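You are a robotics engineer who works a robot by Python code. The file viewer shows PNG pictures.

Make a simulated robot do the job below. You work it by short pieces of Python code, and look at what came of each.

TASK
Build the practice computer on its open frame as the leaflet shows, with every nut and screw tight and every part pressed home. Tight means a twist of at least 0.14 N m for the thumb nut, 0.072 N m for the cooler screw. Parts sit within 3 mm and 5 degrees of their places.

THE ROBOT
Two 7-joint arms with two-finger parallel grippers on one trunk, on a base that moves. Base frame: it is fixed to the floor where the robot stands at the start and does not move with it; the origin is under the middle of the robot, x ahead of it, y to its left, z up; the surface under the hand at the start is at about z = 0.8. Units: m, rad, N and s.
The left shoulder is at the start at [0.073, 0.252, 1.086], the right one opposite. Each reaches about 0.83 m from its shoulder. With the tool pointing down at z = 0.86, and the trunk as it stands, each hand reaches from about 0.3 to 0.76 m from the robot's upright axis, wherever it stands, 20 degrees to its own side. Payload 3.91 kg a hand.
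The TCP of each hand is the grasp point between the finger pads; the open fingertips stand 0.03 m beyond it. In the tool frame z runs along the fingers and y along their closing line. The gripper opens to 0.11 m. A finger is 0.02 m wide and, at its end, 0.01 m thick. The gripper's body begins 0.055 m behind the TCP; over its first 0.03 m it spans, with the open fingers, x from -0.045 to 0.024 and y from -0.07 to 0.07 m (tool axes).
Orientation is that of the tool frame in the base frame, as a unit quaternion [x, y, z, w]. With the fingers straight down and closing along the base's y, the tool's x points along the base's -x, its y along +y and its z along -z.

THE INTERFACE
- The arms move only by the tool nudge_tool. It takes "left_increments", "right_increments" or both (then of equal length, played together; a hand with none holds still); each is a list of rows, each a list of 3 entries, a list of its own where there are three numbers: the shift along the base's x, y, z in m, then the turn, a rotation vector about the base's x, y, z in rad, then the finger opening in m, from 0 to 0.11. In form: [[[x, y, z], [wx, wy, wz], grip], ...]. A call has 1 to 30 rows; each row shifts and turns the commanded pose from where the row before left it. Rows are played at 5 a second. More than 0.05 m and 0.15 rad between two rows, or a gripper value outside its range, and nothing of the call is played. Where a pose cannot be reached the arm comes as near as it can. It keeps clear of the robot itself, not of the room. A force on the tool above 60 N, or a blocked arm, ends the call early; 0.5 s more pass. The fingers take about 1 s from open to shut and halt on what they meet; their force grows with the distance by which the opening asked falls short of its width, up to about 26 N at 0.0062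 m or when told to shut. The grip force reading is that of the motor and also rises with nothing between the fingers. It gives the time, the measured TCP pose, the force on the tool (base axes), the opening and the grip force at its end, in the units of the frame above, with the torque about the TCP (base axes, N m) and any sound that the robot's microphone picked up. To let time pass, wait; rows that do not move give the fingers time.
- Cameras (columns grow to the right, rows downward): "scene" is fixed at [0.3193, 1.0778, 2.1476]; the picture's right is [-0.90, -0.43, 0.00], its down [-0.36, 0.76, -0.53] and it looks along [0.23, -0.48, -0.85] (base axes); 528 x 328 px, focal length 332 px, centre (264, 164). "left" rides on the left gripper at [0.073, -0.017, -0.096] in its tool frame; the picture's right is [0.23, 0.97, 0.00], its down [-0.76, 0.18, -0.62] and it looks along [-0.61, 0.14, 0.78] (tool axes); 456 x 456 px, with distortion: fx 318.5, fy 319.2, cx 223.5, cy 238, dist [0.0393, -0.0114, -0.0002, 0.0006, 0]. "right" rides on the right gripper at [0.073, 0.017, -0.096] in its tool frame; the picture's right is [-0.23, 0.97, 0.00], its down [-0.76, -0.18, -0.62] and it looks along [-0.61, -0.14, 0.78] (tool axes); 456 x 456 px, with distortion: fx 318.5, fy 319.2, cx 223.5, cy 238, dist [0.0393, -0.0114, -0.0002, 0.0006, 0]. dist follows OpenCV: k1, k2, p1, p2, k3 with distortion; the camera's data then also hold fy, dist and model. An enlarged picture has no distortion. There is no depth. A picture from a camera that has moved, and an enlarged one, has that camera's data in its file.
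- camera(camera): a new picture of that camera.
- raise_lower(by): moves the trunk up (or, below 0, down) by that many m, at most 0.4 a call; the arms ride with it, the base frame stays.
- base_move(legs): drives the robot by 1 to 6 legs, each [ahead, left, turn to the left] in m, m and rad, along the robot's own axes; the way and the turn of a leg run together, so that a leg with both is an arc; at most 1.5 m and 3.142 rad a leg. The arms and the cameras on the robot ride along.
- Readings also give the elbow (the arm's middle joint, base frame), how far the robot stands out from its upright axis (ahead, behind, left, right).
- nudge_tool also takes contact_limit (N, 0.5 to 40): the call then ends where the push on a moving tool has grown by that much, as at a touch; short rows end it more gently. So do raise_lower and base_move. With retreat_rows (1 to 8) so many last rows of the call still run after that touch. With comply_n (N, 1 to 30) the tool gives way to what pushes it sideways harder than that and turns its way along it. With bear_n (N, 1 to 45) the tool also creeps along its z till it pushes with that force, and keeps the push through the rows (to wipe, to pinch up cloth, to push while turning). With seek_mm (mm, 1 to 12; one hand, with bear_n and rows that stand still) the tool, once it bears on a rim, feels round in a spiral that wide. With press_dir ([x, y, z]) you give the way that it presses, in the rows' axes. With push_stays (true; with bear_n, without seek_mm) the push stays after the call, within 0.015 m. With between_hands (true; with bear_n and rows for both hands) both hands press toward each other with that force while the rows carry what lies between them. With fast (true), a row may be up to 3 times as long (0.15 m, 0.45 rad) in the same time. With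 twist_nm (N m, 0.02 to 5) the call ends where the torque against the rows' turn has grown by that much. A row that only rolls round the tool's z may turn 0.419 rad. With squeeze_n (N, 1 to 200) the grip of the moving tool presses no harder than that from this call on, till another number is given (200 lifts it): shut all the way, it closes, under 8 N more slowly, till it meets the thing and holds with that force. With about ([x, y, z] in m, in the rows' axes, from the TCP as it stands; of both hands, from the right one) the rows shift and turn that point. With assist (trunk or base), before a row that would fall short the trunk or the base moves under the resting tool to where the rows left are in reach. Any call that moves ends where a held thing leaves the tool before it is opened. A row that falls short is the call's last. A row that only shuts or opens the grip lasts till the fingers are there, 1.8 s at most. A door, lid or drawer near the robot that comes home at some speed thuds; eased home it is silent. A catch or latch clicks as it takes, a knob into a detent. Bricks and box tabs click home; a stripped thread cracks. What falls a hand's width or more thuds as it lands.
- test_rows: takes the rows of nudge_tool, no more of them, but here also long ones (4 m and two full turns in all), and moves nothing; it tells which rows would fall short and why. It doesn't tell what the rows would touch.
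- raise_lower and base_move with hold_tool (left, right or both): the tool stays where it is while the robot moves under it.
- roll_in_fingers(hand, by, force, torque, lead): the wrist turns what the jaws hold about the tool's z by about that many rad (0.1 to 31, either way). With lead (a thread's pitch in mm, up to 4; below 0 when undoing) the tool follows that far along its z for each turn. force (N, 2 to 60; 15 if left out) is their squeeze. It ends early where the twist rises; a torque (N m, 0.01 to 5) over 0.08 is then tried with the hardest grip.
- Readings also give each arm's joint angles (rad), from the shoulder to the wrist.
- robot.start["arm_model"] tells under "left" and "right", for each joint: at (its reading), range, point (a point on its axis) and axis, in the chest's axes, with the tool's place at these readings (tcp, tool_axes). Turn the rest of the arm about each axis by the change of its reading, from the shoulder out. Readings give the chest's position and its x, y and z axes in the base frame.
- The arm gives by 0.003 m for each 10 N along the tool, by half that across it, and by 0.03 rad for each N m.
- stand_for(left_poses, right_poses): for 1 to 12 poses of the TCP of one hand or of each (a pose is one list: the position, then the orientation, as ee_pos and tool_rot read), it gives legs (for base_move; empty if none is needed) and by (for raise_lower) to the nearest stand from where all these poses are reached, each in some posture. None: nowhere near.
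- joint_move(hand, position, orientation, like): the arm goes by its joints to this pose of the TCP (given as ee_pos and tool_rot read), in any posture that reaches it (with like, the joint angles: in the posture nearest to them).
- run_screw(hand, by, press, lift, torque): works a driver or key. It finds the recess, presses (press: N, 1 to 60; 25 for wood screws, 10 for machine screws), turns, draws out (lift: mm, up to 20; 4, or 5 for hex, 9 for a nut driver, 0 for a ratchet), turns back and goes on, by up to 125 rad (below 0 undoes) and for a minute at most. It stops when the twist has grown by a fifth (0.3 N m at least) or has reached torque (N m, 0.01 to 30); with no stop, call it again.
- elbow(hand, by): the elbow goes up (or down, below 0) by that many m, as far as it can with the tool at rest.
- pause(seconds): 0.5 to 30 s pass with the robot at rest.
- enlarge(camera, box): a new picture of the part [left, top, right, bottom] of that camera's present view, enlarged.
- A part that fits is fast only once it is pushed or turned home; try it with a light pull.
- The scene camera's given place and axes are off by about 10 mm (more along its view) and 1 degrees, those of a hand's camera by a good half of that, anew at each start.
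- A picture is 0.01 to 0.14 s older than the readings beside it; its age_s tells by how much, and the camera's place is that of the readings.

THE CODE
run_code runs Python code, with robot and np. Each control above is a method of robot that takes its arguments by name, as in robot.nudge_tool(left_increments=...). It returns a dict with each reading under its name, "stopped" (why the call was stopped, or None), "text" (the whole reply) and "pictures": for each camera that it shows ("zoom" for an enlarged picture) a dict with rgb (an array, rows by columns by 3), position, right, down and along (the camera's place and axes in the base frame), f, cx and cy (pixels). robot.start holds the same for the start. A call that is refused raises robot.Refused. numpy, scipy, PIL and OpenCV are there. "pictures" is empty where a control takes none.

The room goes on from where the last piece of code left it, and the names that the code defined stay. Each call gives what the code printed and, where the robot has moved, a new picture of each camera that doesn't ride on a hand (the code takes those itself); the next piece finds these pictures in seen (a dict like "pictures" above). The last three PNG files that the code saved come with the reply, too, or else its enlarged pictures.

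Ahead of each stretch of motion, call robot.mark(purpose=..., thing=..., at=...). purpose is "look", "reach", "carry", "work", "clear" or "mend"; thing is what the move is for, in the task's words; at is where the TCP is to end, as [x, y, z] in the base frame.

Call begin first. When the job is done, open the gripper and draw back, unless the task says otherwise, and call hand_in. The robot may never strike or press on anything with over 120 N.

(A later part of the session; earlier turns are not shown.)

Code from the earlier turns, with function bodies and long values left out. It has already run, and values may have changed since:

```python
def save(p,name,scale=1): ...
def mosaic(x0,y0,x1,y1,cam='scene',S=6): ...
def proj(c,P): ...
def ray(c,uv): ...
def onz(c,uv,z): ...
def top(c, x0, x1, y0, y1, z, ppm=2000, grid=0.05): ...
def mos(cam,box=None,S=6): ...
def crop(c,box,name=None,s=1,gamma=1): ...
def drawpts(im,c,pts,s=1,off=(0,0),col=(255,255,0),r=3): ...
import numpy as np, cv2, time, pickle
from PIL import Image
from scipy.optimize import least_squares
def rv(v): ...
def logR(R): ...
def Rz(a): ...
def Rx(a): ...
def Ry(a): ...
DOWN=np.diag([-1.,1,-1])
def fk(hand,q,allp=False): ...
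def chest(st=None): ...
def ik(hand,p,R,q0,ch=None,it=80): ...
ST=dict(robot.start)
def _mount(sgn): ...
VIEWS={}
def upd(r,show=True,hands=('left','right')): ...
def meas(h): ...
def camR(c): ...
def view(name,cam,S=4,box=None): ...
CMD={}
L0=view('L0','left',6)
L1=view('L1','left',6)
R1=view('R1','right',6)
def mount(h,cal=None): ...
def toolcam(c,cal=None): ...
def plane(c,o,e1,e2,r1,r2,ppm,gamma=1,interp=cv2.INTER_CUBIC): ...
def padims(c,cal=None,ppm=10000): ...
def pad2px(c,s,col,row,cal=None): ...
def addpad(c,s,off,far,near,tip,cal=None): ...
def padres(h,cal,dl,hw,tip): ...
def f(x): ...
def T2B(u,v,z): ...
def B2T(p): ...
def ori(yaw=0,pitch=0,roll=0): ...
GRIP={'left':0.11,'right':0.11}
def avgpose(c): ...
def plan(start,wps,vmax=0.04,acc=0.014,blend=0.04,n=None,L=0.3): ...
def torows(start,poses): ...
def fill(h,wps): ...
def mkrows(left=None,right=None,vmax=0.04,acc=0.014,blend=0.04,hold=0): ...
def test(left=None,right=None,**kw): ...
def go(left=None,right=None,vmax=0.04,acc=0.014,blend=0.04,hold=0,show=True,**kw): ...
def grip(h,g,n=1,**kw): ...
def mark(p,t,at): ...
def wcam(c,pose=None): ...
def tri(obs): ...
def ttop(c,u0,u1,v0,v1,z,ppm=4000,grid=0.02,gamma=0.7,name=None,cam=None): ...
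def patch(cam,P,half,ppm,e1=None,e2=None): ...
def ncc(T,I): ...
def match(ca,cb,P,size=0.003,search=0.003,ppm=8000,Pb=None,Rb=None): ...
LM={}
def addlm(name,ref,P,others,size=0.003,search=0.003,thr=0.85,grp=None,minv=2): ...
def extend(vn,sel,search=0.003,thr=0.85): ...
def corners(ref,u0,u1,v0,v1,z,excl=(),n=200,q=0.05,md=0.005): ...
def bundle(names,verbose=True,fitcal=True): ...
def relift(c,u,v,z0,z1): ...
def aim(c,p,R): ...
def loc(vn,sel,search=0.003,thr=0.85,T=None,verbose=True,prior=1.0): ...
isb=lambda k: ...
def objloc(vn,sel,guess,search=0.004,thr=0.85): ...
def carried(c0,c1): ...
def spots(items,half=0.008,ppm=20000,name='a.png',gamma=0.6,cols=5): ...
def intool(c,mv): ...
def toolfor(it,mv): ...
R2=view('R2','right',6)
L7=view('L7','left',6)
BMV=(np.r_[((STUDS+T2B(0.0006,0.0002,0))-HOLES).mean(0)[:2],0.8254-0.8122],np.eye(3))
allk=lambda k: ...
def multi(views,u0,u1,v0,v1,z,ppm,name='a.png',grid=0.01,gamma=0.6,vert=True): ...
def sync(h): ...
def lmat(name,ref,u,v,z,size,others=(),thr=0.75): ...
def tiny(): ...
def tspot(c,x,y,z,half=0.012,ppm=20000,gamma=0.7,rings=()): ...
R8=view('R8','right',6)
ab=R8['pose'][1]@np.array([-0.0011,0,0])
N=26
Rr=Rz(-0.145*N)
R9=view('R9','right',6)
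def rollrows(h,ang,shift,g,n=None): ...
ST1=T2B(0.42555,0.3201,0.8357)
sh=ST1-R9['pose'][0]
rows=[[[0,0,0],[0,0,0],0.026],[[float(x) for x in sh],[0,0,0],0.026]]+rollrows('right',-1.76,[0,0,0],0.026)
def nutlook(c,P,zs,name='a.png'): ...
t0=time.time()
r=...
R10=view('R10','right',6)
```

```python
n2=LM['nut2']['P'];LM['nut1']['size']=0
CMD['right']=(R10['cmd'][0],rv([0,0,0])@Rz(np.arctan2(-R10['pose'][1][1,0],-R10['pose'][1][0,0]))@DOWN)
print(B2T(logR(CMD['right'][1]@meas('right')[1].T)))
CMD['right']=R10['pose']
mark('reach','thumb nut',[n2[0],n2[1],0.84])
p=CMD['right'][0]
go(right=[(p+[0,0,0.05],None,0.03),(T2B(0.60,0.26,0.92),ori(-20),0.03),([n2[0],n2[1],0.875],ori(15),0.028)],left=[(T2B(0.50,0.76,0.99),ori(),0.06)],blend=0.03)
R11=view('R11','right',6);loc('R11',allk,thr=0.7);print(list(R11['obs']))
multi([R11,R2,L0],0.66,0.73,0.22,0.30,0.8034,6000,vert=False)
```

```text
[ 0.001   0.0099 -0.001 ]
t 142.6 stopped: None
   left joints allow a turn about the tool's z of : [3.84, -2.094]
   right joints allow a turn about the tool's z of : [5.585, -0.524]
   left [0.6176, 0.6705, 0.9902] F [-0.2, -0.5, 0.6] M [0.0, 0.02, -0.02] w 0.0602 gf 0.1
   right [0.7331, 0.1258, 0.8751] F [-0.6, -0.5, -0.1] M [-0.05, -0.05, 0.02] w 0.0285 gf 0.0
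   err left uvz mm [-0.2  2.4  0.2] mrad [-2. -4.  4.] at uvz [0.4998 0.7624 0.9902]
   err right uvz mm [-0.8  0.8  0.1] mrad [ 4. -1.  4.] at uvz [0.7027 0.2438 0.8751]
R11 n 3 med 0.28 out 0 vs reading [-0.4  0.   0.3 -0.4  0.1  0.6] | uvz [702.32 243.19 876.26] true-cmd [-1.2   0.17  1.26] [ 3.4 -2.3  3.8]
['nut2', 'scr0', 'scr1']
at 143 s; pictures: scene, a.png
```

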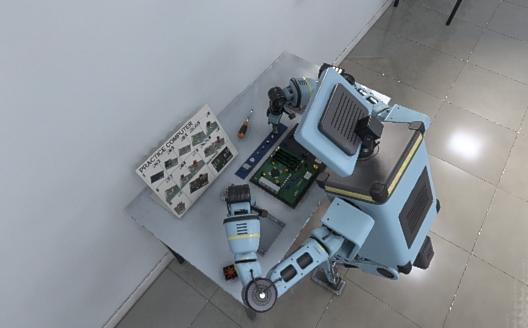

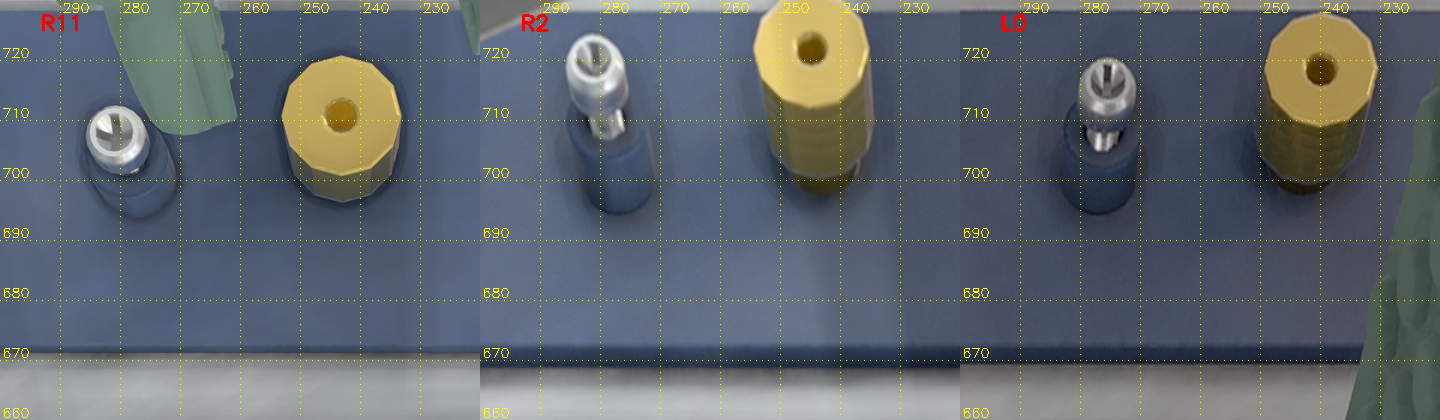

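```python
p,R=aim(R11,[n2[0],n2[1],n2[2]+0.0215],ori(15))
go(right=[(p,R,0.026)],vmax=0.02,acc=0.008)
R12=view('R12','right',6,(100,60,456,300));loc('R12',allk,thr=0.7)
Pn=R12['pose'][1].T@(n2-R12['pose'][0]);print('nut top in tool',Pn*1000)
d=R12['pose'][1]@np.array([Pn[0],Pn[1],0])
go(right=[(CMD['right'][0]+d,None,0.008)],hold=2)
tp=T2B(0.6220,0.5227,0.8840)
mark('carry','thumb nut',tp-[0,0,0.02])
rw=[(CMD['right'][0]+[0,0,0.06],None,None),(tp+T2B(0.02,-0.05,0.03),ori(45),None),(tp,ori(50),None)]
test(right=rw)
go(right=rw,blend=0.04)
R13=view('R13','right',6);loc('R13',isb)
save(R13,'a.png',0.4)
Image.fromarray(np.hstack([tspot(R12,0,0,Pn[2],rings=(0.009,)),tspot(R13,0,0,Pn[2],rings=(0.009,))])).save('b.png')
spots([(R13,622,522.7,0.8259),(L7,622,522.7,0.8259),(L7,622,522.7,0.8357)],name='c.png')
```

```text
t 143.9 stopped: None
   right joints allow a turn about the tool's z of : [5.585, -0.524]
   right [0.7332, 0.1241, 0.8391] F [-0.1, -0.7, -0.4] M [-0.03, -0.01, 0.0] w 0.0266 gf 0.1
   err right uvz mm [-1.6 -0.7  0.4] mrad [ 5. -2. -2.] at uvz [0.7031 0.2422 0.8391]
R12 n 3 med 0.38 out 0 vs reading [ 0.3  0.1 -0.4 -0.3 -0.   1. ] | uvz [704.2  242.35 838.83] true-cmd [-0.52 -0.49  0.18] [ 4.9 -2.7 -1.4]
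nut top in tool [ 0.5043  0.7831 20.4272]
t 144.8 stopped: None
   left_mean force : [-0.11, 0.27, 0.0]
   right_mean force : [0.06, -0.15, -0.25]
   right joints allow a turn about the tool's z of : [5.585, -0.524]
   right [0.7338, 0.1252, 0.8376] F [-0.3, -0.2, 0.5] M [-0.02, 0.0, 0.0] w 0.0156 gf 22.4
   err right uvz mm [-0.5 -0.1 -1.1] mrad [ 5. -2. -2.] at uvz [0.7035 0.2434 0.8376]
12 rows: every row is in reach
t 147.7 stopped: None
   right joints allow a turn about the tool's z of : [5.76, -0.175]
   right [0.6978, 0.4153, 0.8832] F [-0.5, -0.3, 0.3] M [0.01, -0.01, -0.01] w 0.0156 gf 22.4
   err right uvz mm [-1.4  1.  -0.8] mrad [ 6. -6.  0.] at uvz [0.6206 0.5237 0.8832]
R13 n 6 med 0.28 out 0 vs reading [-0.6 -0.2  0.1 -0.1  0.1  0.7] | uvz [620.59 523.19 884.46] true-cmd [-1.41  0.49  0.46] [ 5.5 -5.3  0.5]
at 148 s; pictures: scene, a.png, b.png, c.png
```

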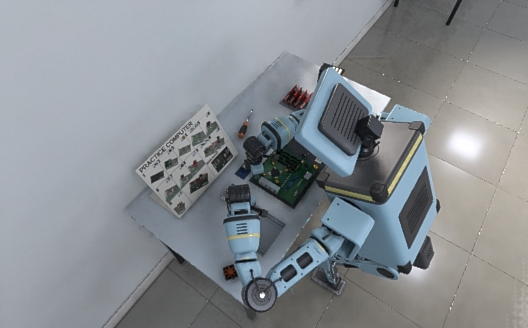

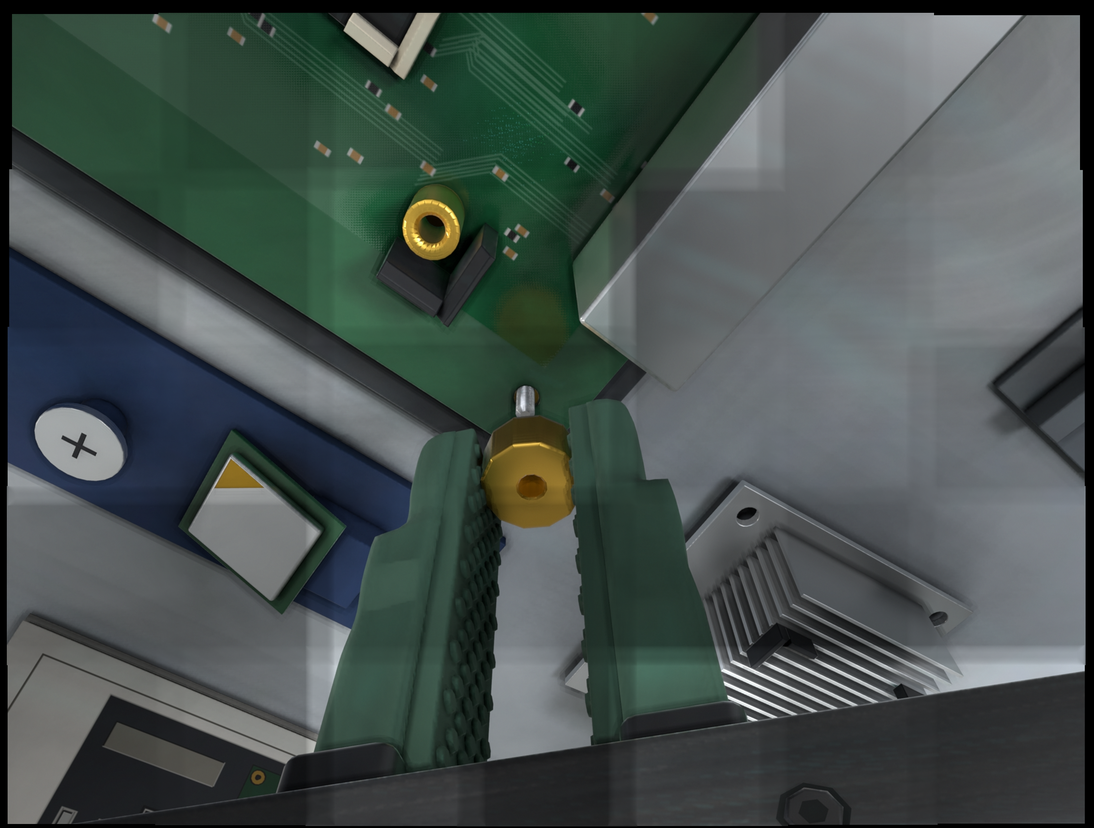

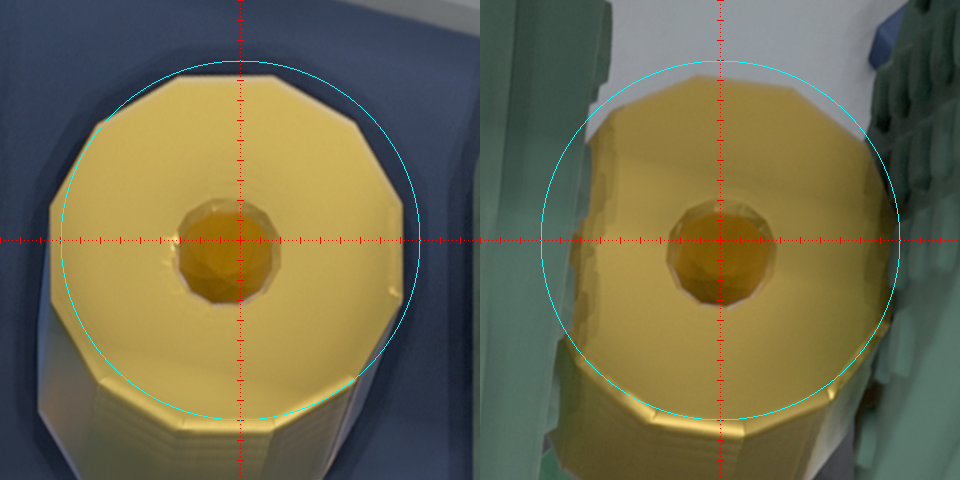

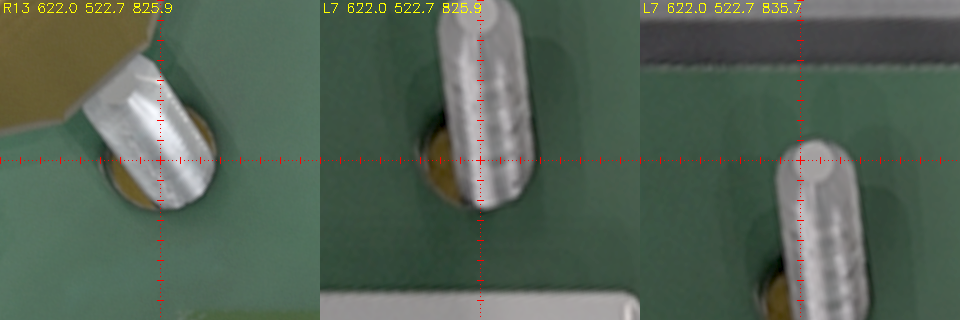

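```python
ST0=T2B(0.6218,0.5221,0.8357)
Rt=ori(50);off=np.array([0.0005,0,0.0347])
p,R=aim(R13,ST0-Rt@off,Rt)
go(right=[(p+[0,0,0.002],R)],vmax=0.01,show=False)
go(right=[(p+[0,0,-0.009],R)],vmax=0.0012,acc=0.002,contact_limit=3)
R14=view('R14','right',6);loc('R14',isb)
Image.fromarray(np.hstack([tspot(R14,0,0,0.0204,0.016,15000,rings=(0.009,))])).save('a.png')
```

```text
t 151.1 stopped: stopped in row 10 (right hand): the force on the tool changed by as much as was asked; the commanded pose now lies on the row's line, as far along as the tool got
   right joints allow a turn about the tool's z of : [5.76, -0.175]
   stopped in row 10 (right hand) : the force on the tool changed by as much as was asked; the commanded pose now lies on the row's line, as far along as the tool got
   right [0.6995, 0.4133, 0.8637] F [-0.2, 2.3, -0.7] M [0.0, 0.07, -0.01] w 0.0156 gf 22.7
   err right uvz mm [-0.9  0.   2.8] mrad [7. 0. 3.] at uvz [0.6226 0.522  0.8637]
R14 n 6 med 0.25 out 0 vs reading [-0.3  0.4  0.   0.1  0.1 -0.4] | uvz [622.65 522.86 863.29] true-cmd [ 0.04  0.87 -0.41] [ 6.6 -0.4  2.1]
at 151 s; pictures: scene, a.png
```

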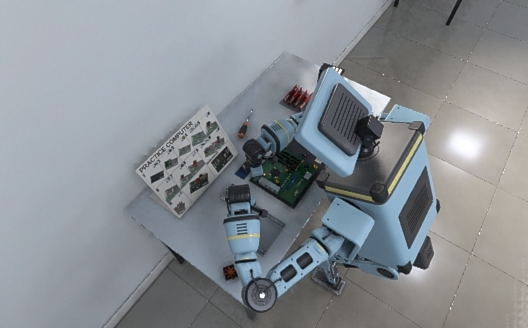

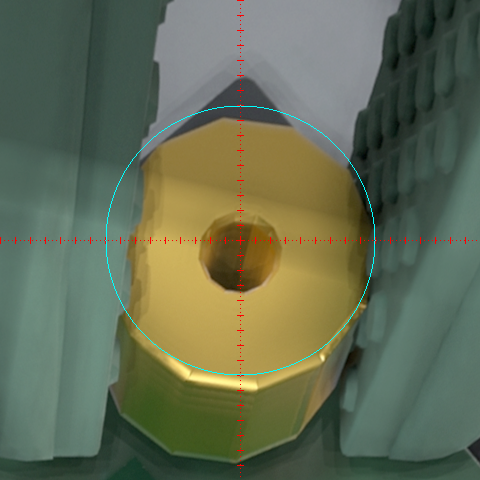

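```python
mark('work','thumb nut',CMD['right'][0]-[0,0,0.003])
ab=R14['pose'][1]@np.array([0.0008,0,0]);ab[2]=0
N=30
r=upd(robot.nudge_tool(right_increments=[[[0,0,0],[0,0,-0.148],0.008]]*N,about=[float(x) for x in ab],bear_n=3),hands=['right'])
CMD['right']=(meas('right')[0],Rz(-0.148*N)@CMD['right'][1])
R15=view('R15','right',6);loc('R15',allk)
Image.fromarray(np.hstack([tspot(R15,0,0,0.0204,0.016,15000,rings=(0.009,))])).save('a.png');save(R15,'b.png',0.3)
```

```text
t 157.6 stopped: None
   right joints allow a turn about the tool's z of : [1.396, -4.712]
   right [0.698, 0.4153, 0.8627] F [-3.7, 2.0, 2.1] M [0.04, 0.13, 0.03] w 0.0156 gf 22.4
R15 n 21 med 0.4 out 2 vs reading [-0.  -1.1 -0.6 -1.6 -0.8  1.3] | uvz [620.57 522.55 862.57] true-cmd [-0.23 -1.17 -0.13] [2.4 8.2 1. ]
at 158 s; pictures: scene, a.png, b.png
```

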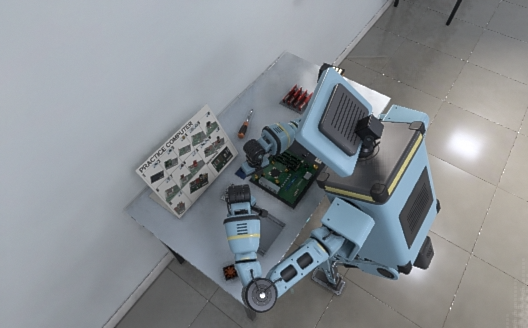

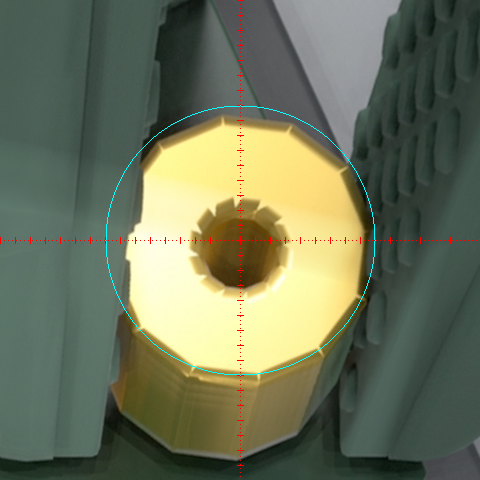

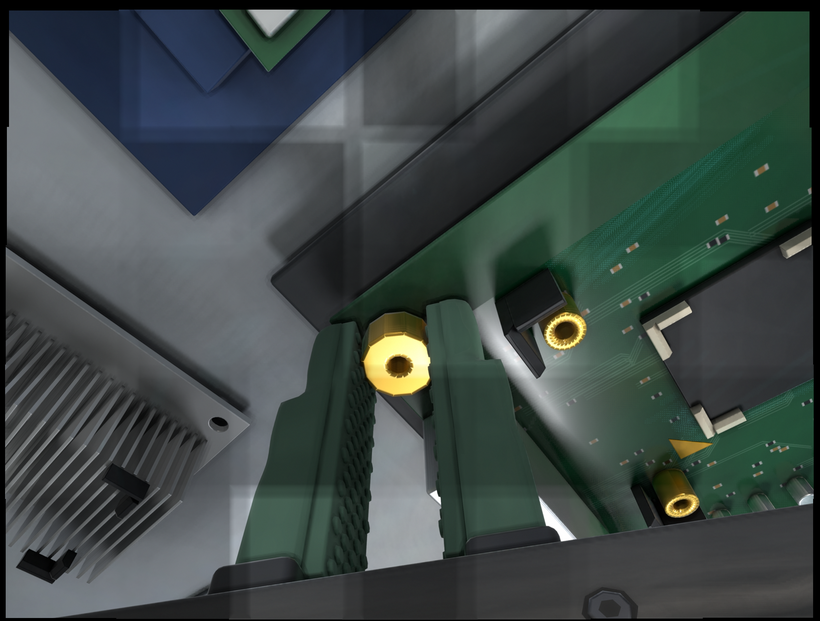

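```python
def stroke(h,back,fwd,shift,go_=0.0215,gc=0.008,nf=None,**kw):
    Z=[0,0,0]
    rows=[[Z,Z,go_],[[float(x) for x in shift],Z,go_]]+rollrows(h,-back,Z,go_)
    upd(robot.nudge_tool(**{h+'_increments':rows}),False)
    CMD[h]=(CMD[h][0]+shift,rv(-back*CMD[h][1][:,2])@CMD[h][1]);a=ST[h+'_ee_pos']
    rows=[[Z,Z,gc]]+rollrows(h,fwd,Z,gc,nf)
    r=upd(robot.nudge_tool(**{h+'_increments':rows},**kw),hands=[h])
    CMD[h]=(CMD[h][0],rv(fwd*CMD[h][1][:,2])@CMD[h][1]);GRIP[h]=gc
    return r
stroke('right',4.3,5.3,T2B(0.0006,-0.00025,0.0004),squeeze_n=13)
stroke('right',5.3,5.3,T2B(0,0,-0.0006),squeeze_n=13)
stroke('right',5.3,5.3,T2B(0,0,-0.0006),squeeze_n=13)
R16=view('R16','right',6);loc('R16',isb)
nutlook(R16,ST0,[0.8419,0.8409,0.8399,0.8305]);
```

```text
t 165.0 stopped: None
   right joints allow a turn about the tool's z of : [0.349, -5.585]
   right [0.699, 0.4136, 0.8621] F [-4.8, 0.0, 0.3] M [0.04, 0.06, 0.03] w 0.0161 gf 12.6
t 172.7 stopped: None
   right joints allow a turn about the tool's z of : [0.349, -5.585]
   right [0.6996, 0.4134, 0.8618] F [-3.9, -0.6, 0.1] M [-0.05, 0.09, 0.05] w 0.016 gf 12.4
t 180.4 stopped: None
   right joints allow a turn about the tool's z of : [0.349, -5.585]
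   right [0.6988, 0.4133, 0.8604] F [-3.8, 0.0, -0.4] M [-0.01, -0.01, 0.01] w 0.0163 gf 12.2
R16 n 8 med 0.58 out 0 vs reading [-0.2 -0.8  0.3  0.1  0.3  0.1] | uvz [621.78 521.99 860.78] true-cmd [ 0.38 -1.48 -1.12] [2.3 7.4 2. ]
at 180 s; pictures: scene, a.png
```

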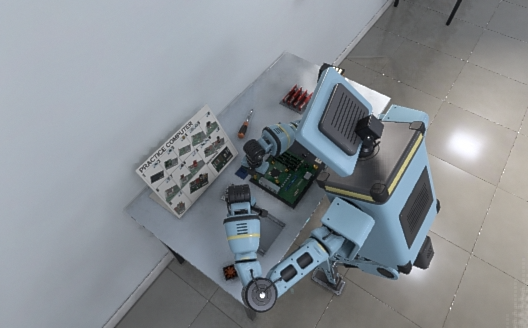

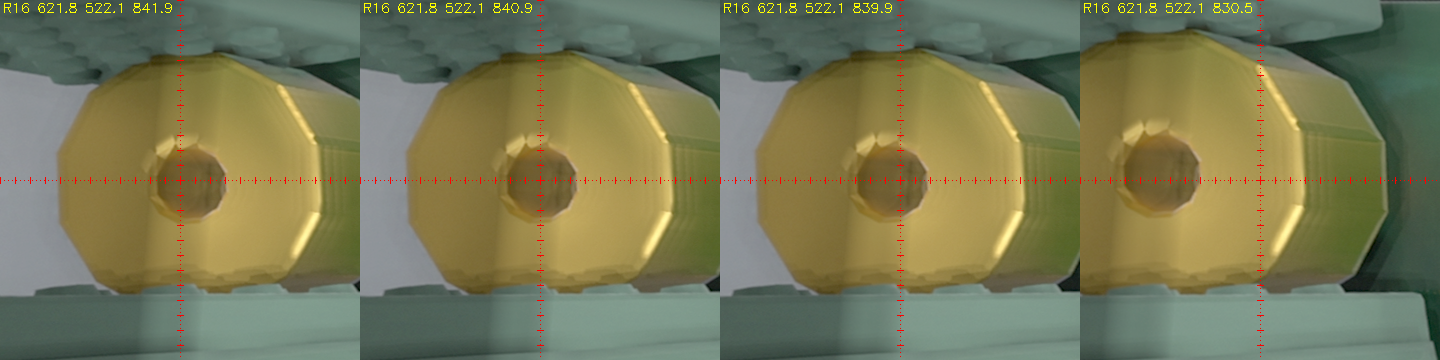

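```python
r=stroke('right',5.3,5.3,T2B(-0.0002,0,-0.0003),squeeze_n=12,twist_nm=0.12)
if not r['stopped']:
    r=stroke('right',5.3,4.3,T2B(0,0,-0.0002),nf=29,squeeze_n=16,twist_nm=0.12)
print(r['right_joint angles'],r['text'][-400:])
R16=view('R16','right',6);loc('R16',isb)
nutlook(R16,ST0,[0.8419,0.8409,0.8399,0.8305]);
```

```text
t 188.3 stopped: None
   right joints allow a turn about the tool's z of : [0.349, -5.585]
   right [0.6993, 0.4136, 0.8609] F [-2.5, -0.9, 0.8] M [-0.07, 0.06, 0.02] w 0.016 gf 10.8
t 195.1 stopped: stopped in row 9 (right hand): the torque grew by the amount asked; the commanded pose is now the measured one
   right joints allow a turn about the tool's z of : [4.887, -1.222]
   stopped in row 9 (right hand) : the torque grew by the amount asked; the commanded pose is now the measured one
   right [0.7009, 0.413, 0.8621] F [0.9, 1.1, -0.4] M [0.02, 0.02, -0.09] w 0.0163 gf 14.6
[2.002, -0.222, -1.543, 1.059, -1.691, 1.569, -1.756] ol's z of: [4.887, -1.222]
trunk travel left (down, up): [-0.352, 0.162]
robot x, y, heading: [0.1776, 0.3617, -0.165]
stands out: [0.553, 0.306, 0.644, 0.318]
chest position: [0.233, 0.3547, 1.0981]
chest axes: [[0.8489, -0.1419, -0.5092], [0.1649, 0.9863, 0.0], [0.5022, -0.084, 0.8606]]
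stopped in row 9 (right hand): the torque grew by the amount asked; the commanded pose is now the measured one
R16 n 12 med 0.29 out 0 vs reading [-0.2 -0.2 -0.9  0.6  0.2  2.2] | uvz [624.03 521.65 860.46] true-cmd [ 2.83 -1.83 -0.94] [   19.8   -13.  -2821.3]
at 195 s; pictures: scene, a.png
```

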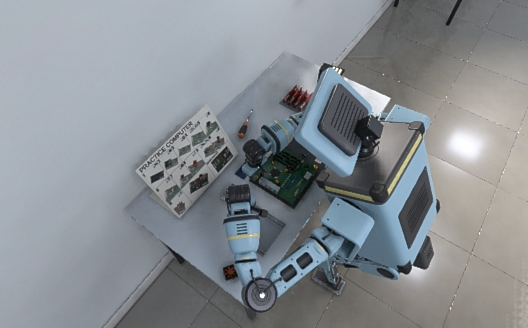

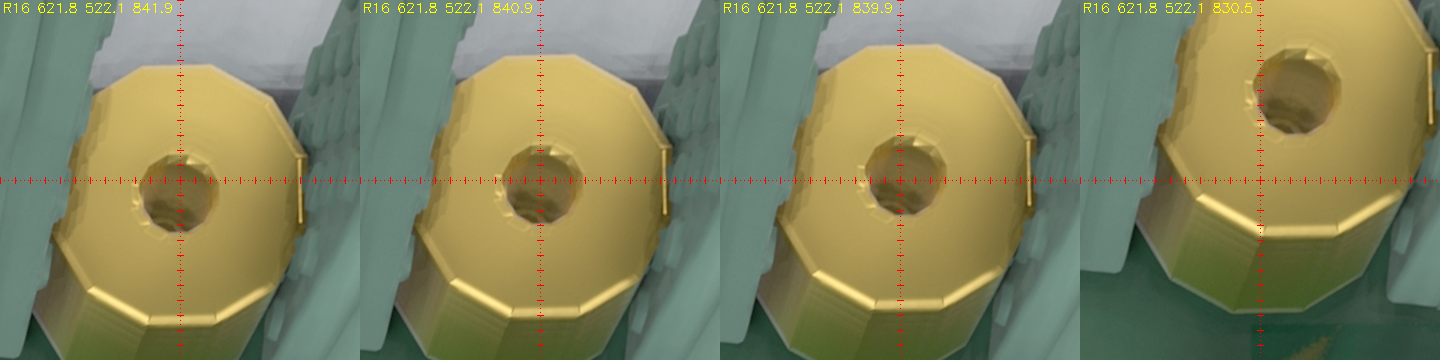

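```python
CMD['right']=meas('right');GRIP['right']=0.008
sh=ST0-R16['pose'][0];sh[2]=0.0003
Rcur=R16['pose'][1];lev=logR(Rz(np.arctan2(-Rcur[1,0],-Rcur[0,0]))@DOWN@Rcur.T);print(lev)
Z=[0,0,0]
upd(robot.nudge_tool(right_increments=[[Z,Z,0.0215],[[float(x) for x in sh],[float(x) for x in lev],0.0215]]+rollrows('right',1.1,Z,0.0215),squeeze_n=200),hands=['right'])
R17=view('R17','right',6);loc('R17',isb)
r=upd(robot.roll_in_fingers(hand='right',by=8,force=15,torque=0.2,lead=0.7),hands=['right']);print(r['right_joint angles'])
CMD['right']=meas('right');GRIP['right']=round(ST['right_width'],3)
R18=view('R18','right',6);loc('R18',isb)
nutlook(R18,ST0,[0.8409,0.8399,0.8389,0.8305]);save(R18,'b.png',0.3)
```

```text
[0.0066 0.0066 0.    ]
t 196.6 stopped: None
   right joints allow a turn about the tool's z of : [3.665, -2.269]
   right [0.6986, 0.4158, 0.8613] F [-0.6, -0.6, 0.2] M [0.01, 0.0, 0.01] w 0.0212 gf 0.0
R17 n 13 med 0.19 out 0 vs reading [ 0.2 -0.6 -0.8  1.3  0.6  1.4] | uvz [621.52 522.83 860.94] true-cmd [-2.52  0.9  -1.16] [   20.1    -4.3 -1100.4]
t 224.0 stopped: the twist at the wrist rose to the torque asked for
   left_mean force : [0.05, 0.19, 0.07]
   right_mean force : [0.25, 0.05, 0.06]
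   fingers rolled : 5.288
   strokes : 4
   right [0.6973, 0.4132, 0.8621] F [-0.6, 0.5, 0.5] M [0.04, -0.01, 0.0] w 0.028 gf 0.1
[1.951, -0.216, -1.468, 1.082, -1.778, 1.616, 1.602]
R18 n 23 med 0.27 out 1 vs reading [ 0.5  0.  -0.8 -2.5  0.5  0.2] | uvz [621.35 522.05 861.19] true-cmd [ 0.9   0.51 -0.91] [-2.6  0.8 -0.2]
at 224 s; pictures: scene, a.png, b.png
```

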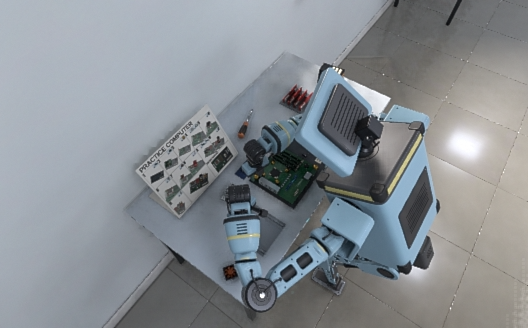

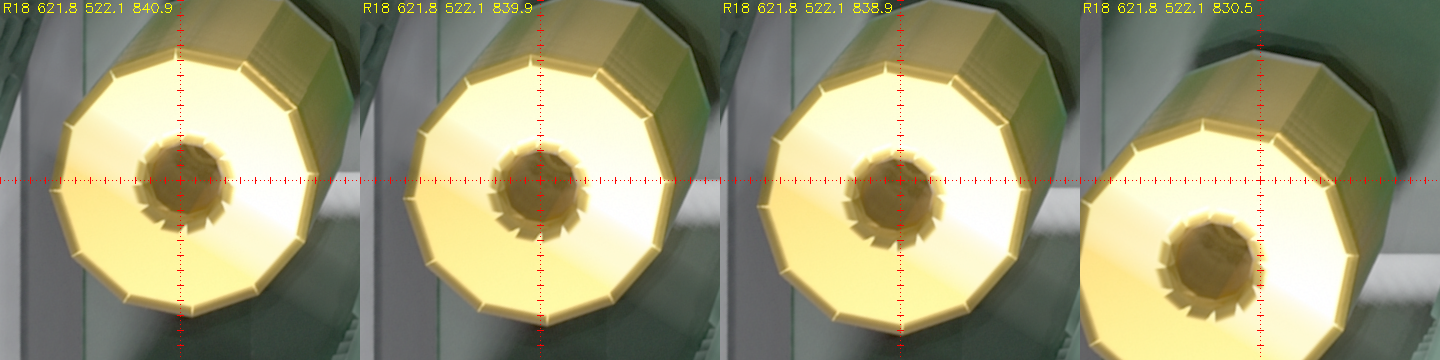

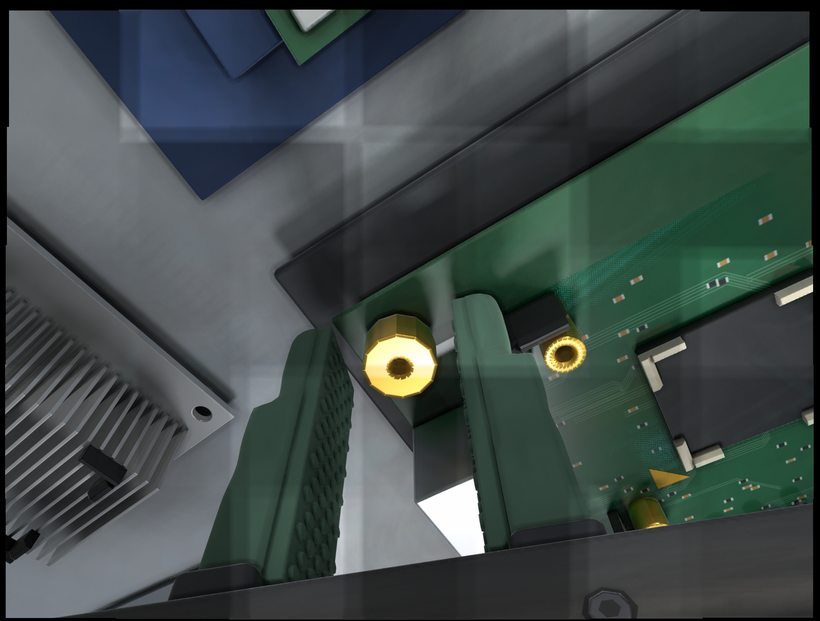

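```python
def rings(im,half,ppm,rs):
    pass
loc('R2',lambda k:k[0]=='p' and k[1].isdigit(),verbose=False)
hc=(466.6,333.4)
spots([(R10,*hc,z) for z in (0.8259,0.828,0.830,0.832)]+[(R9,*hc,z) for z in (0.8259,0.828,0.830,0.832)]+[(R13,699.3,446.8,0.8181),(L7,699.3,446.8,0.8181),(L0,699.3,446.8,0.8181),(L7,699.3,446.8,0.8149)],half=0.015,ppm=14000,cols=4,gamma=0.5)
multi([R13,L7,L0],0.67,0.73,0.465,0.535,0.82,8000,'b.png',vert=False)
```

```text
at 224 s; pictures: a.png, b.png
```

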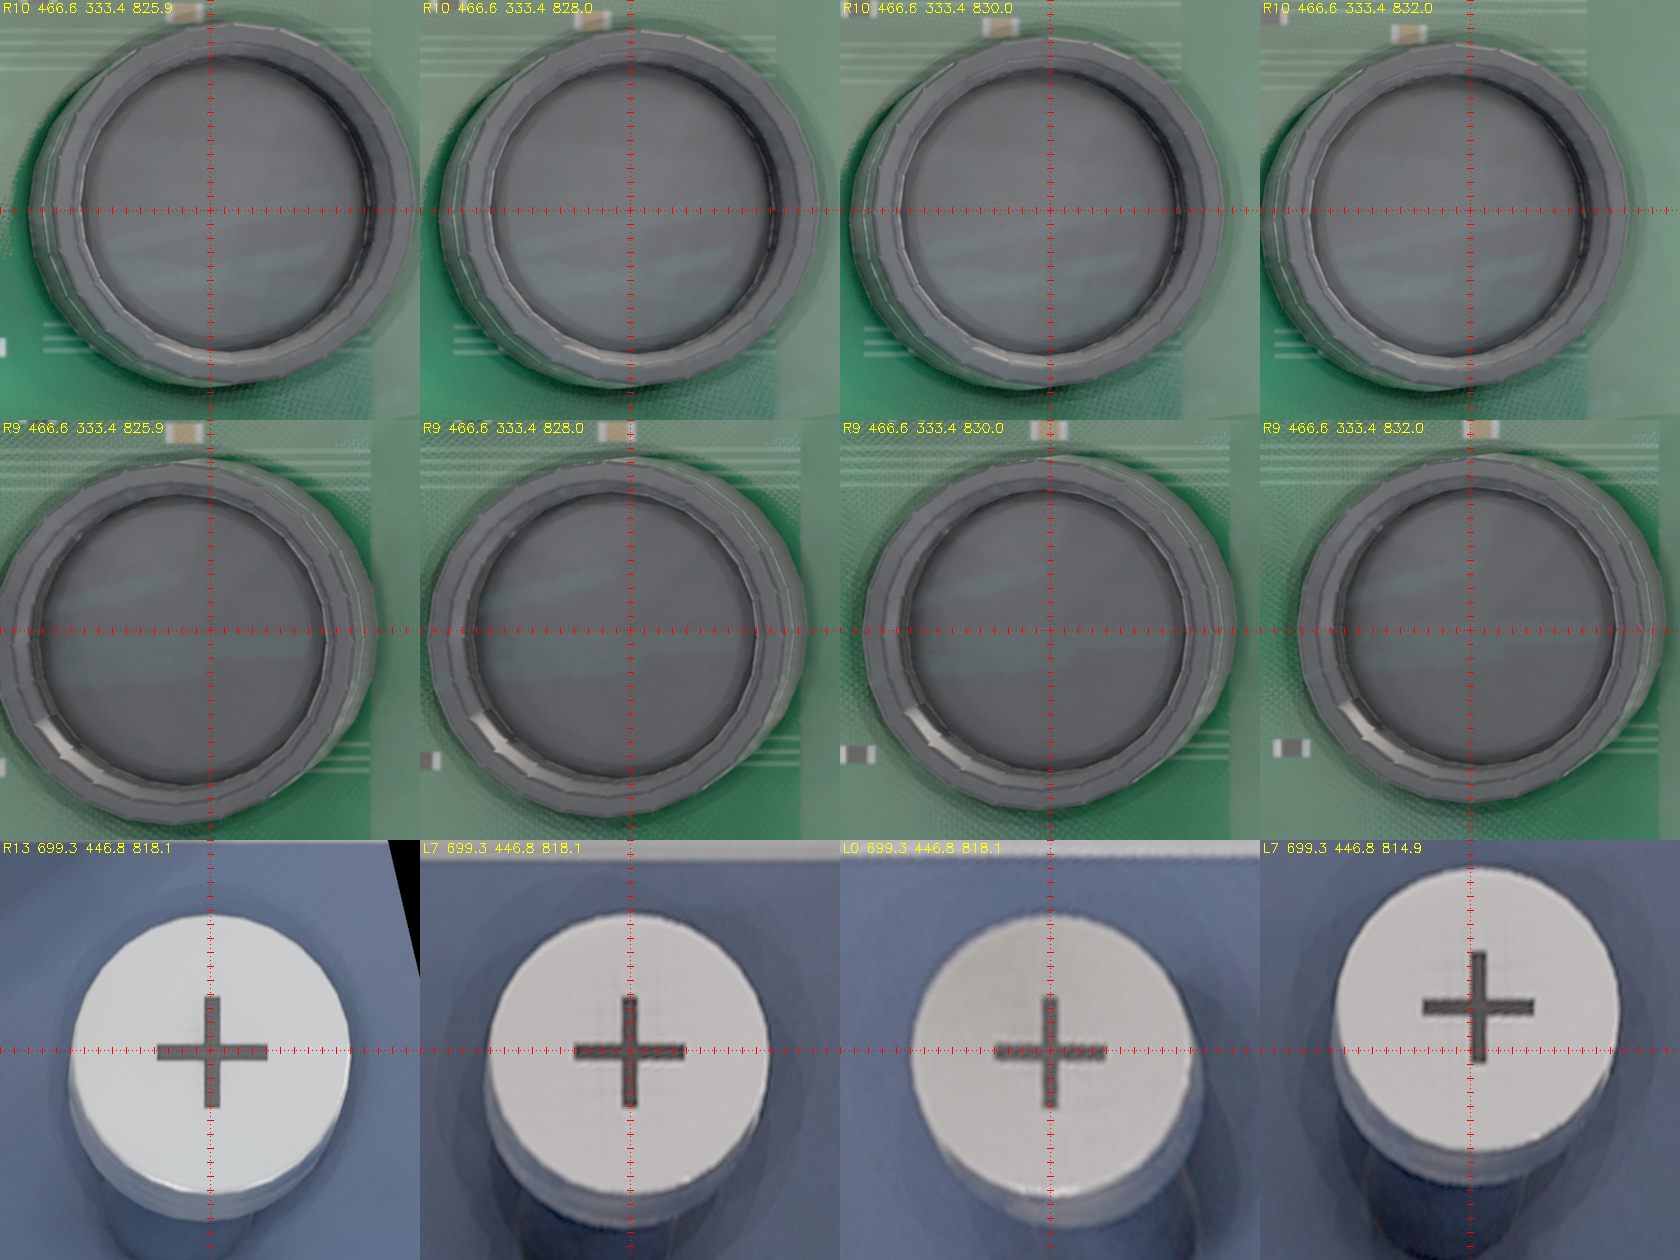

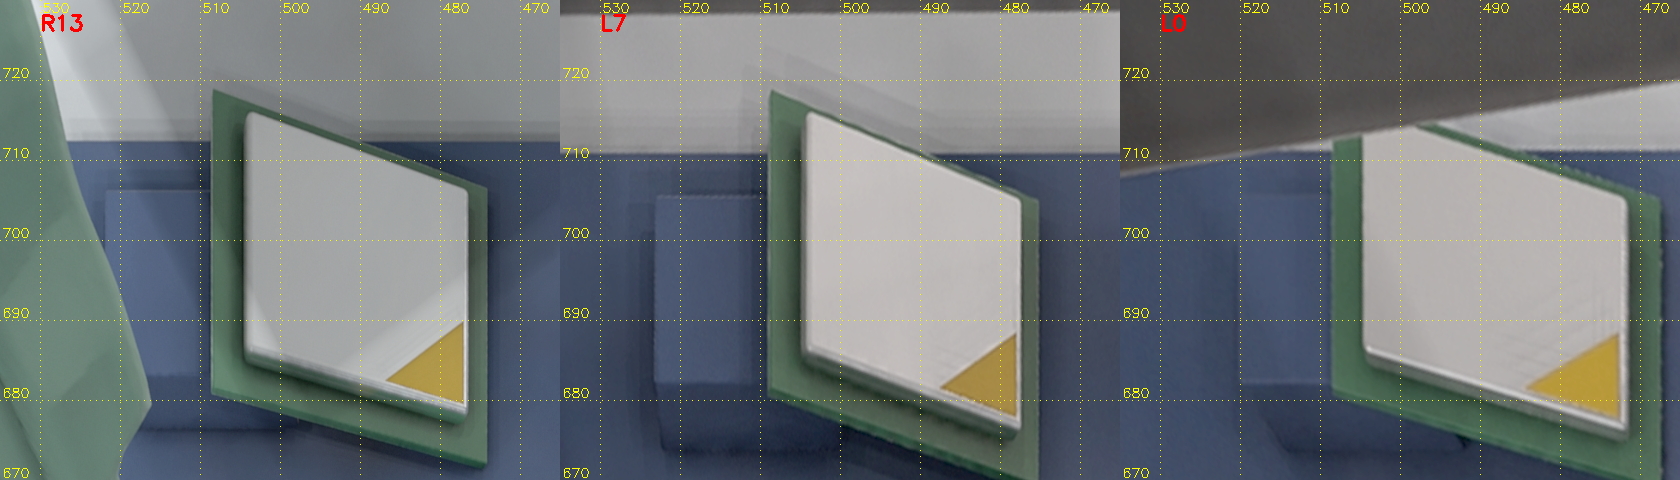

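```python
LM['nut2']['size']=0
lmat('cell','R13',699.2,446.7,0.8181,0.008,['L7','L0'])
cl=LM['cell']['P']
CMD['right']=R18['pose']
mark('reach','coin cell',[cl[0],cl[1],0.8453])
p=CMD['right'][0]
go(right=[(p+[0,0,0.045],None,0.026),([cl[0],cl[1],0.90],ori(-180),0.03),([cl[0],cl[1],0.866],ori(-180),0.03)],blend=0.02,vmax=0.03)
R19=view('R19','right',6);loc('R19',allk,thr=0.75);print([k for k in R19['obs'] if k[0]!='b'])
save(R19,'a.png',0.35)
```

```text
cell ['R13', 'L7', 'L0'] [699.2 446.8 818.1] [np.float64(0.08), np.float64(0.09), np.float64(0.03)]
t 226.2 stopped: None
   right joints allow a turn about the tool's z of : [1.92, -4.014]
   right [0.764, 0.3265, 0.8676] F [0.3, -0.5, 0.9] M [-0.02, -0.01, 0.0] w 0.0297 gf 0.2
   err right uvz mm [1.3 0.1 1.6] mrad [ 8.  5. -6.] at uvz [0.7004 0.4469 0.8676]
R19 n 3 med 0.21 out 0 vs reading [ 0.1  0.7 -1.   0.7 -0.6 14.9] | uvz [700.45 447.48 866.24] true-cmd [1.29 0.69 0.24] [7.9 4.3 9.2]
['pBL']
at 226 s; pictures: scene, a.png
```

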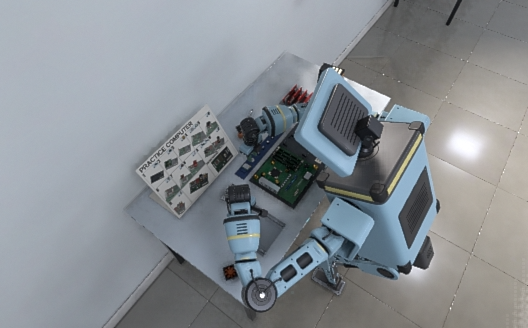

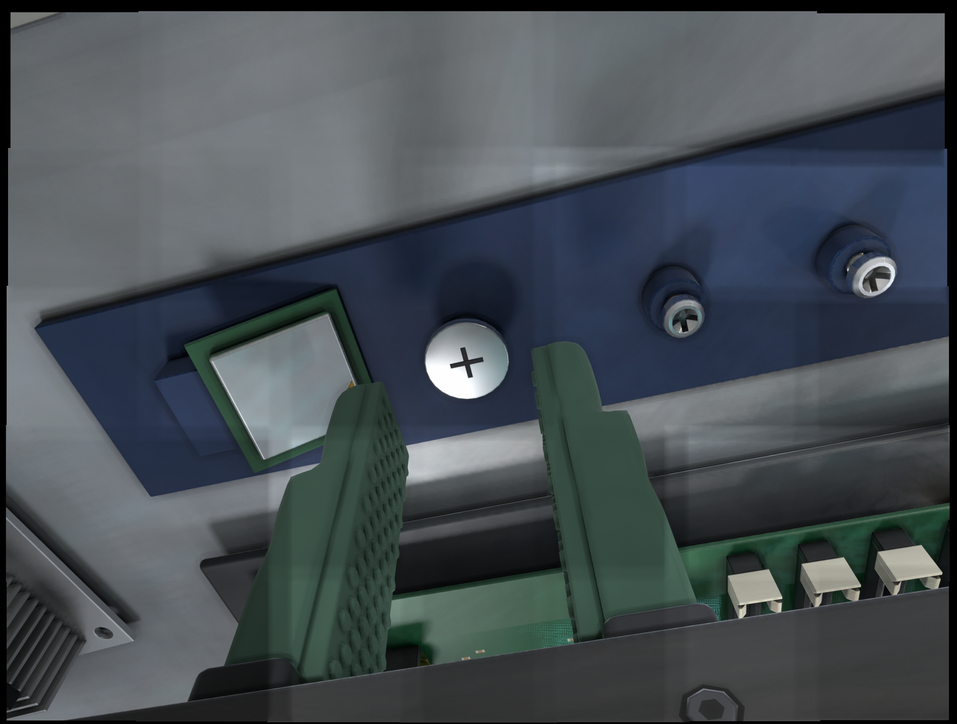

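```python
def ncc(T,I):
    hp=lambda a:cv2.GaussianBlur(a,(0,0),0.8)-cv2.GaussianBlur(a,(0,0),8)
    T=hp(T);I=hp(I)
    m=cv2.matchTemplate(I,T,cv2.TM_CCOEFF_NORMED);_,v,_,(x,y)=cv2.minMaxLoc(m)
    if x==0 or y==0 or x==m.shape[1]-1 or y==m.shape[0]-1: return None,0
    sub=lambda a,b,c:0.5*(a-c)/(a-2*b+c-1e-12)
    return np.array([x+sub(*m[y,x-1:x+2])-(m.shape[1]-1)/2,y+sub(*m[y-1:y+2,x])-(m.shape[0]-1)/2]),v
LM['cell']['size']=0.0055
R19.pop('pose');loc('R19',lambda k:k!='pBL',thr=0.7);print(list(R19['obs']))
def P3(k): q=B2T(LM[k]['P'])*1e3;return q[0],q[1],q[2]/1e3
spots([(R19,*P3('cell')),(R19,*P3('scr3')),(R19,*P3('scr2')),(R19,728.2,549,0.8034),(L7,728.2,549,0.8034),(R13,*P3('cell')),(R11,*P3('scr0')),(R11,*P3('scr1')),(R19,672.3,549,0.8034),(L7,672.3,549,0.8034)],half=0.011,ppm=14000)
```

```text
R19 n 3 med 0.26 out 0 vs reading [-2.6  0.5 -2.9 -0.  -0.5  1.4] | uvz [697.77 446.78 864.3 ] true-cmd [-1.38 -0.01 -1.7 ] [ 7.2  4.3 -4.4]
['b63', 'b69', 'cell']
at 226 s; pictures: a.png
```

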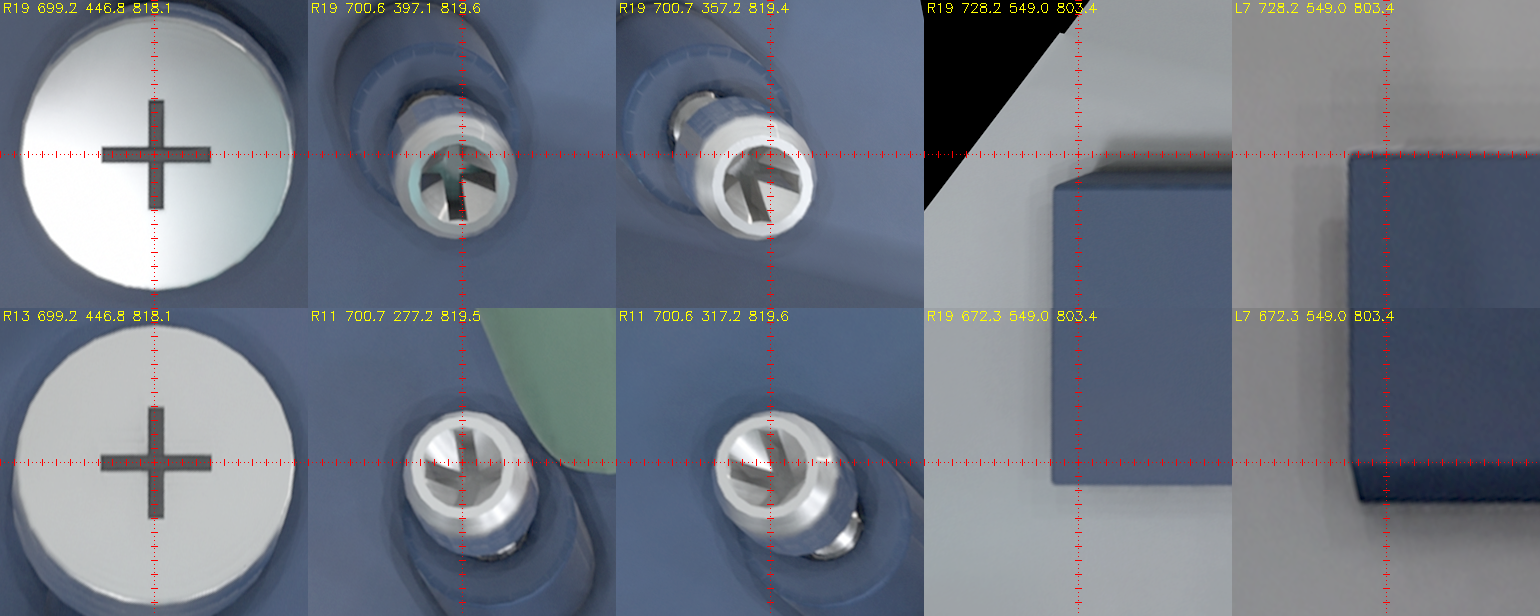

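```python
BMV=(BMV[0]+T2B(0,0.0007,-0.00075),np.eye(3))
for k,l in LM.items():
    if isb(k) or k.startswith('post'): l['mv']=BMV
for n in('L7','R13','R9','R10','R18'): loc(n,isb)
def manual(vn,items):
    "items: (P_true, P_seen_on_its_plane) -> adds to the localisation"
    c=VIEWS[vn];cb=wcam(c);pri=avgpose(c);mp,mR=mount(c['cam'])
    P=np.array([a for a,b in items]);U=np.array([proj(cb,b) if len(b)==3 else b for a,b in items])
    def res(d):
        R=rv(d[3:])@pri[1];q=(P-pri[0]-d[:3]-R@mp)@(R@mR)
        e=(q[:,:2]/q[:,2:]*c['f']+[c['cx'],c['cy']]-U)*1911/c['f']
        return np.r_[e.ravel()/2,d[:3]/0.0007,d[3:]/0.0013]
    s=least_squares(res,np.zeros(6),x_scale=1e-3);c['pose']=(pri[0]+s.x[:3],rv(s.x[3:])@pri[1])
    print(vn,'px',(s.fun[:-6]*2).round(1),'vs reading',(s.x*1e3).round(1),B2T(c['pose'][0])*1e3,'true-cmd',B2T(c['pose'][0]-c['cmd'][0])*1e3)
M=lambda u,v,z:T2B(u/1e3,v/1e3,z/1e3)
cpx=R19['obs']['cell']
it=[(LM[k]['P']+BMV[0],R19['obs'][k]) for k in('b63','b69')]
it+=[(M(728.3,552.2,803.3),M(725.9,550.7,803.4)),(M(672.4,552.2,803.3),M(670.8,550.8,803.4))]
manual('R19',it)
Q,e=tri([(VIEWS[n],px) for n,px in LM['cell']['obs'].items()]);print(B2T(Q)*1e3,e)
Q,e=tri([(VIEWS[n],px) for n,px in LM['cell']['obs'].items()]+[(R19,cpx)]);print(B2T(Q)*1e3,e);LM['cell']['P']=Q
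spots([(R19,*P3('cell')),(R19,*P3('scr3')),(R19,*P3('scr2')),(R19,728.3,552.2,0.8033),(L7,728.3,552.2,0.8033),(L1,728.3,552.2,0.8033),(R1,728.3,552.2,0.8033),(L0,672.4,552.2,0.8033),(R19,672.4,552.2,0.8033),(L1,672.4,552.2,0.8033)],half=0.007,ppm=20000)
```

```text
L7 n 57 med 0.21 out 0 vs reading [-0.2 -0.3 -0.8  1.6 -0.   1.7] | uvz [500.11 521.52 988.58] true-cmd [ 0.11  1.52 -1.42] [ 0.6 -0.1  8. ]
R13 n 6 med 0.28 out 0 vs reading [-0.5  0.5 -0.6  0.1  0.   0.4] | uvz [620.61 523.86 883.76] true-cmd [-1.39  1.16 -0.24] [ 5.7 -5.3  0.2]
R9 n 34 med 0.23 out 0 vs reading [ 1.1  0.5 -1.4 -1.5  0.8  3.6] | uvz [426.42 320.69 863.47] true-cmd [ 0.71  0.46 -1.03] [-5.9  2.8 -5.1]
R10 n 10 med 0.33 out 0 vs reading [-0.1  1.  -1.6 -0.3 -0.   0.1] | uvz [425.17 320.51 861.53] true-cmd [-1.08  1.1  -0.17] [-1.7 -0.4 -1.2]
R18 n 21 med 0.22 out 0 vs reading [ 0.6  0.7 -1.6 -2.2  0.7  0.1] | uvz [621.35 522.73 860.43] true-cmd [ 0.89  1.19 -1.67] [-2.3  1.  -0.3]
R19 px [-0.3 -1.3  0.  -1.3 -0.7  0.5  1.1  1.1] vs reading [ 0.2 -0.1 -1.2  0.1 -0.8  0.7] [700.6491 446.6982 866.0637] true-cmd [ 1.4928 -0.0949  0.0637]
[699.9896 447.2744 816.6876] [np.float64(0.16), np.float64(0.27), np.float64(0.41)]
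[700.2484 447.2447 816.4172] [np.float64(0.19), np.float64(0.26), np.float64(0.42), np.float64(0.09)]
at 226 s; pictures: a.png
```

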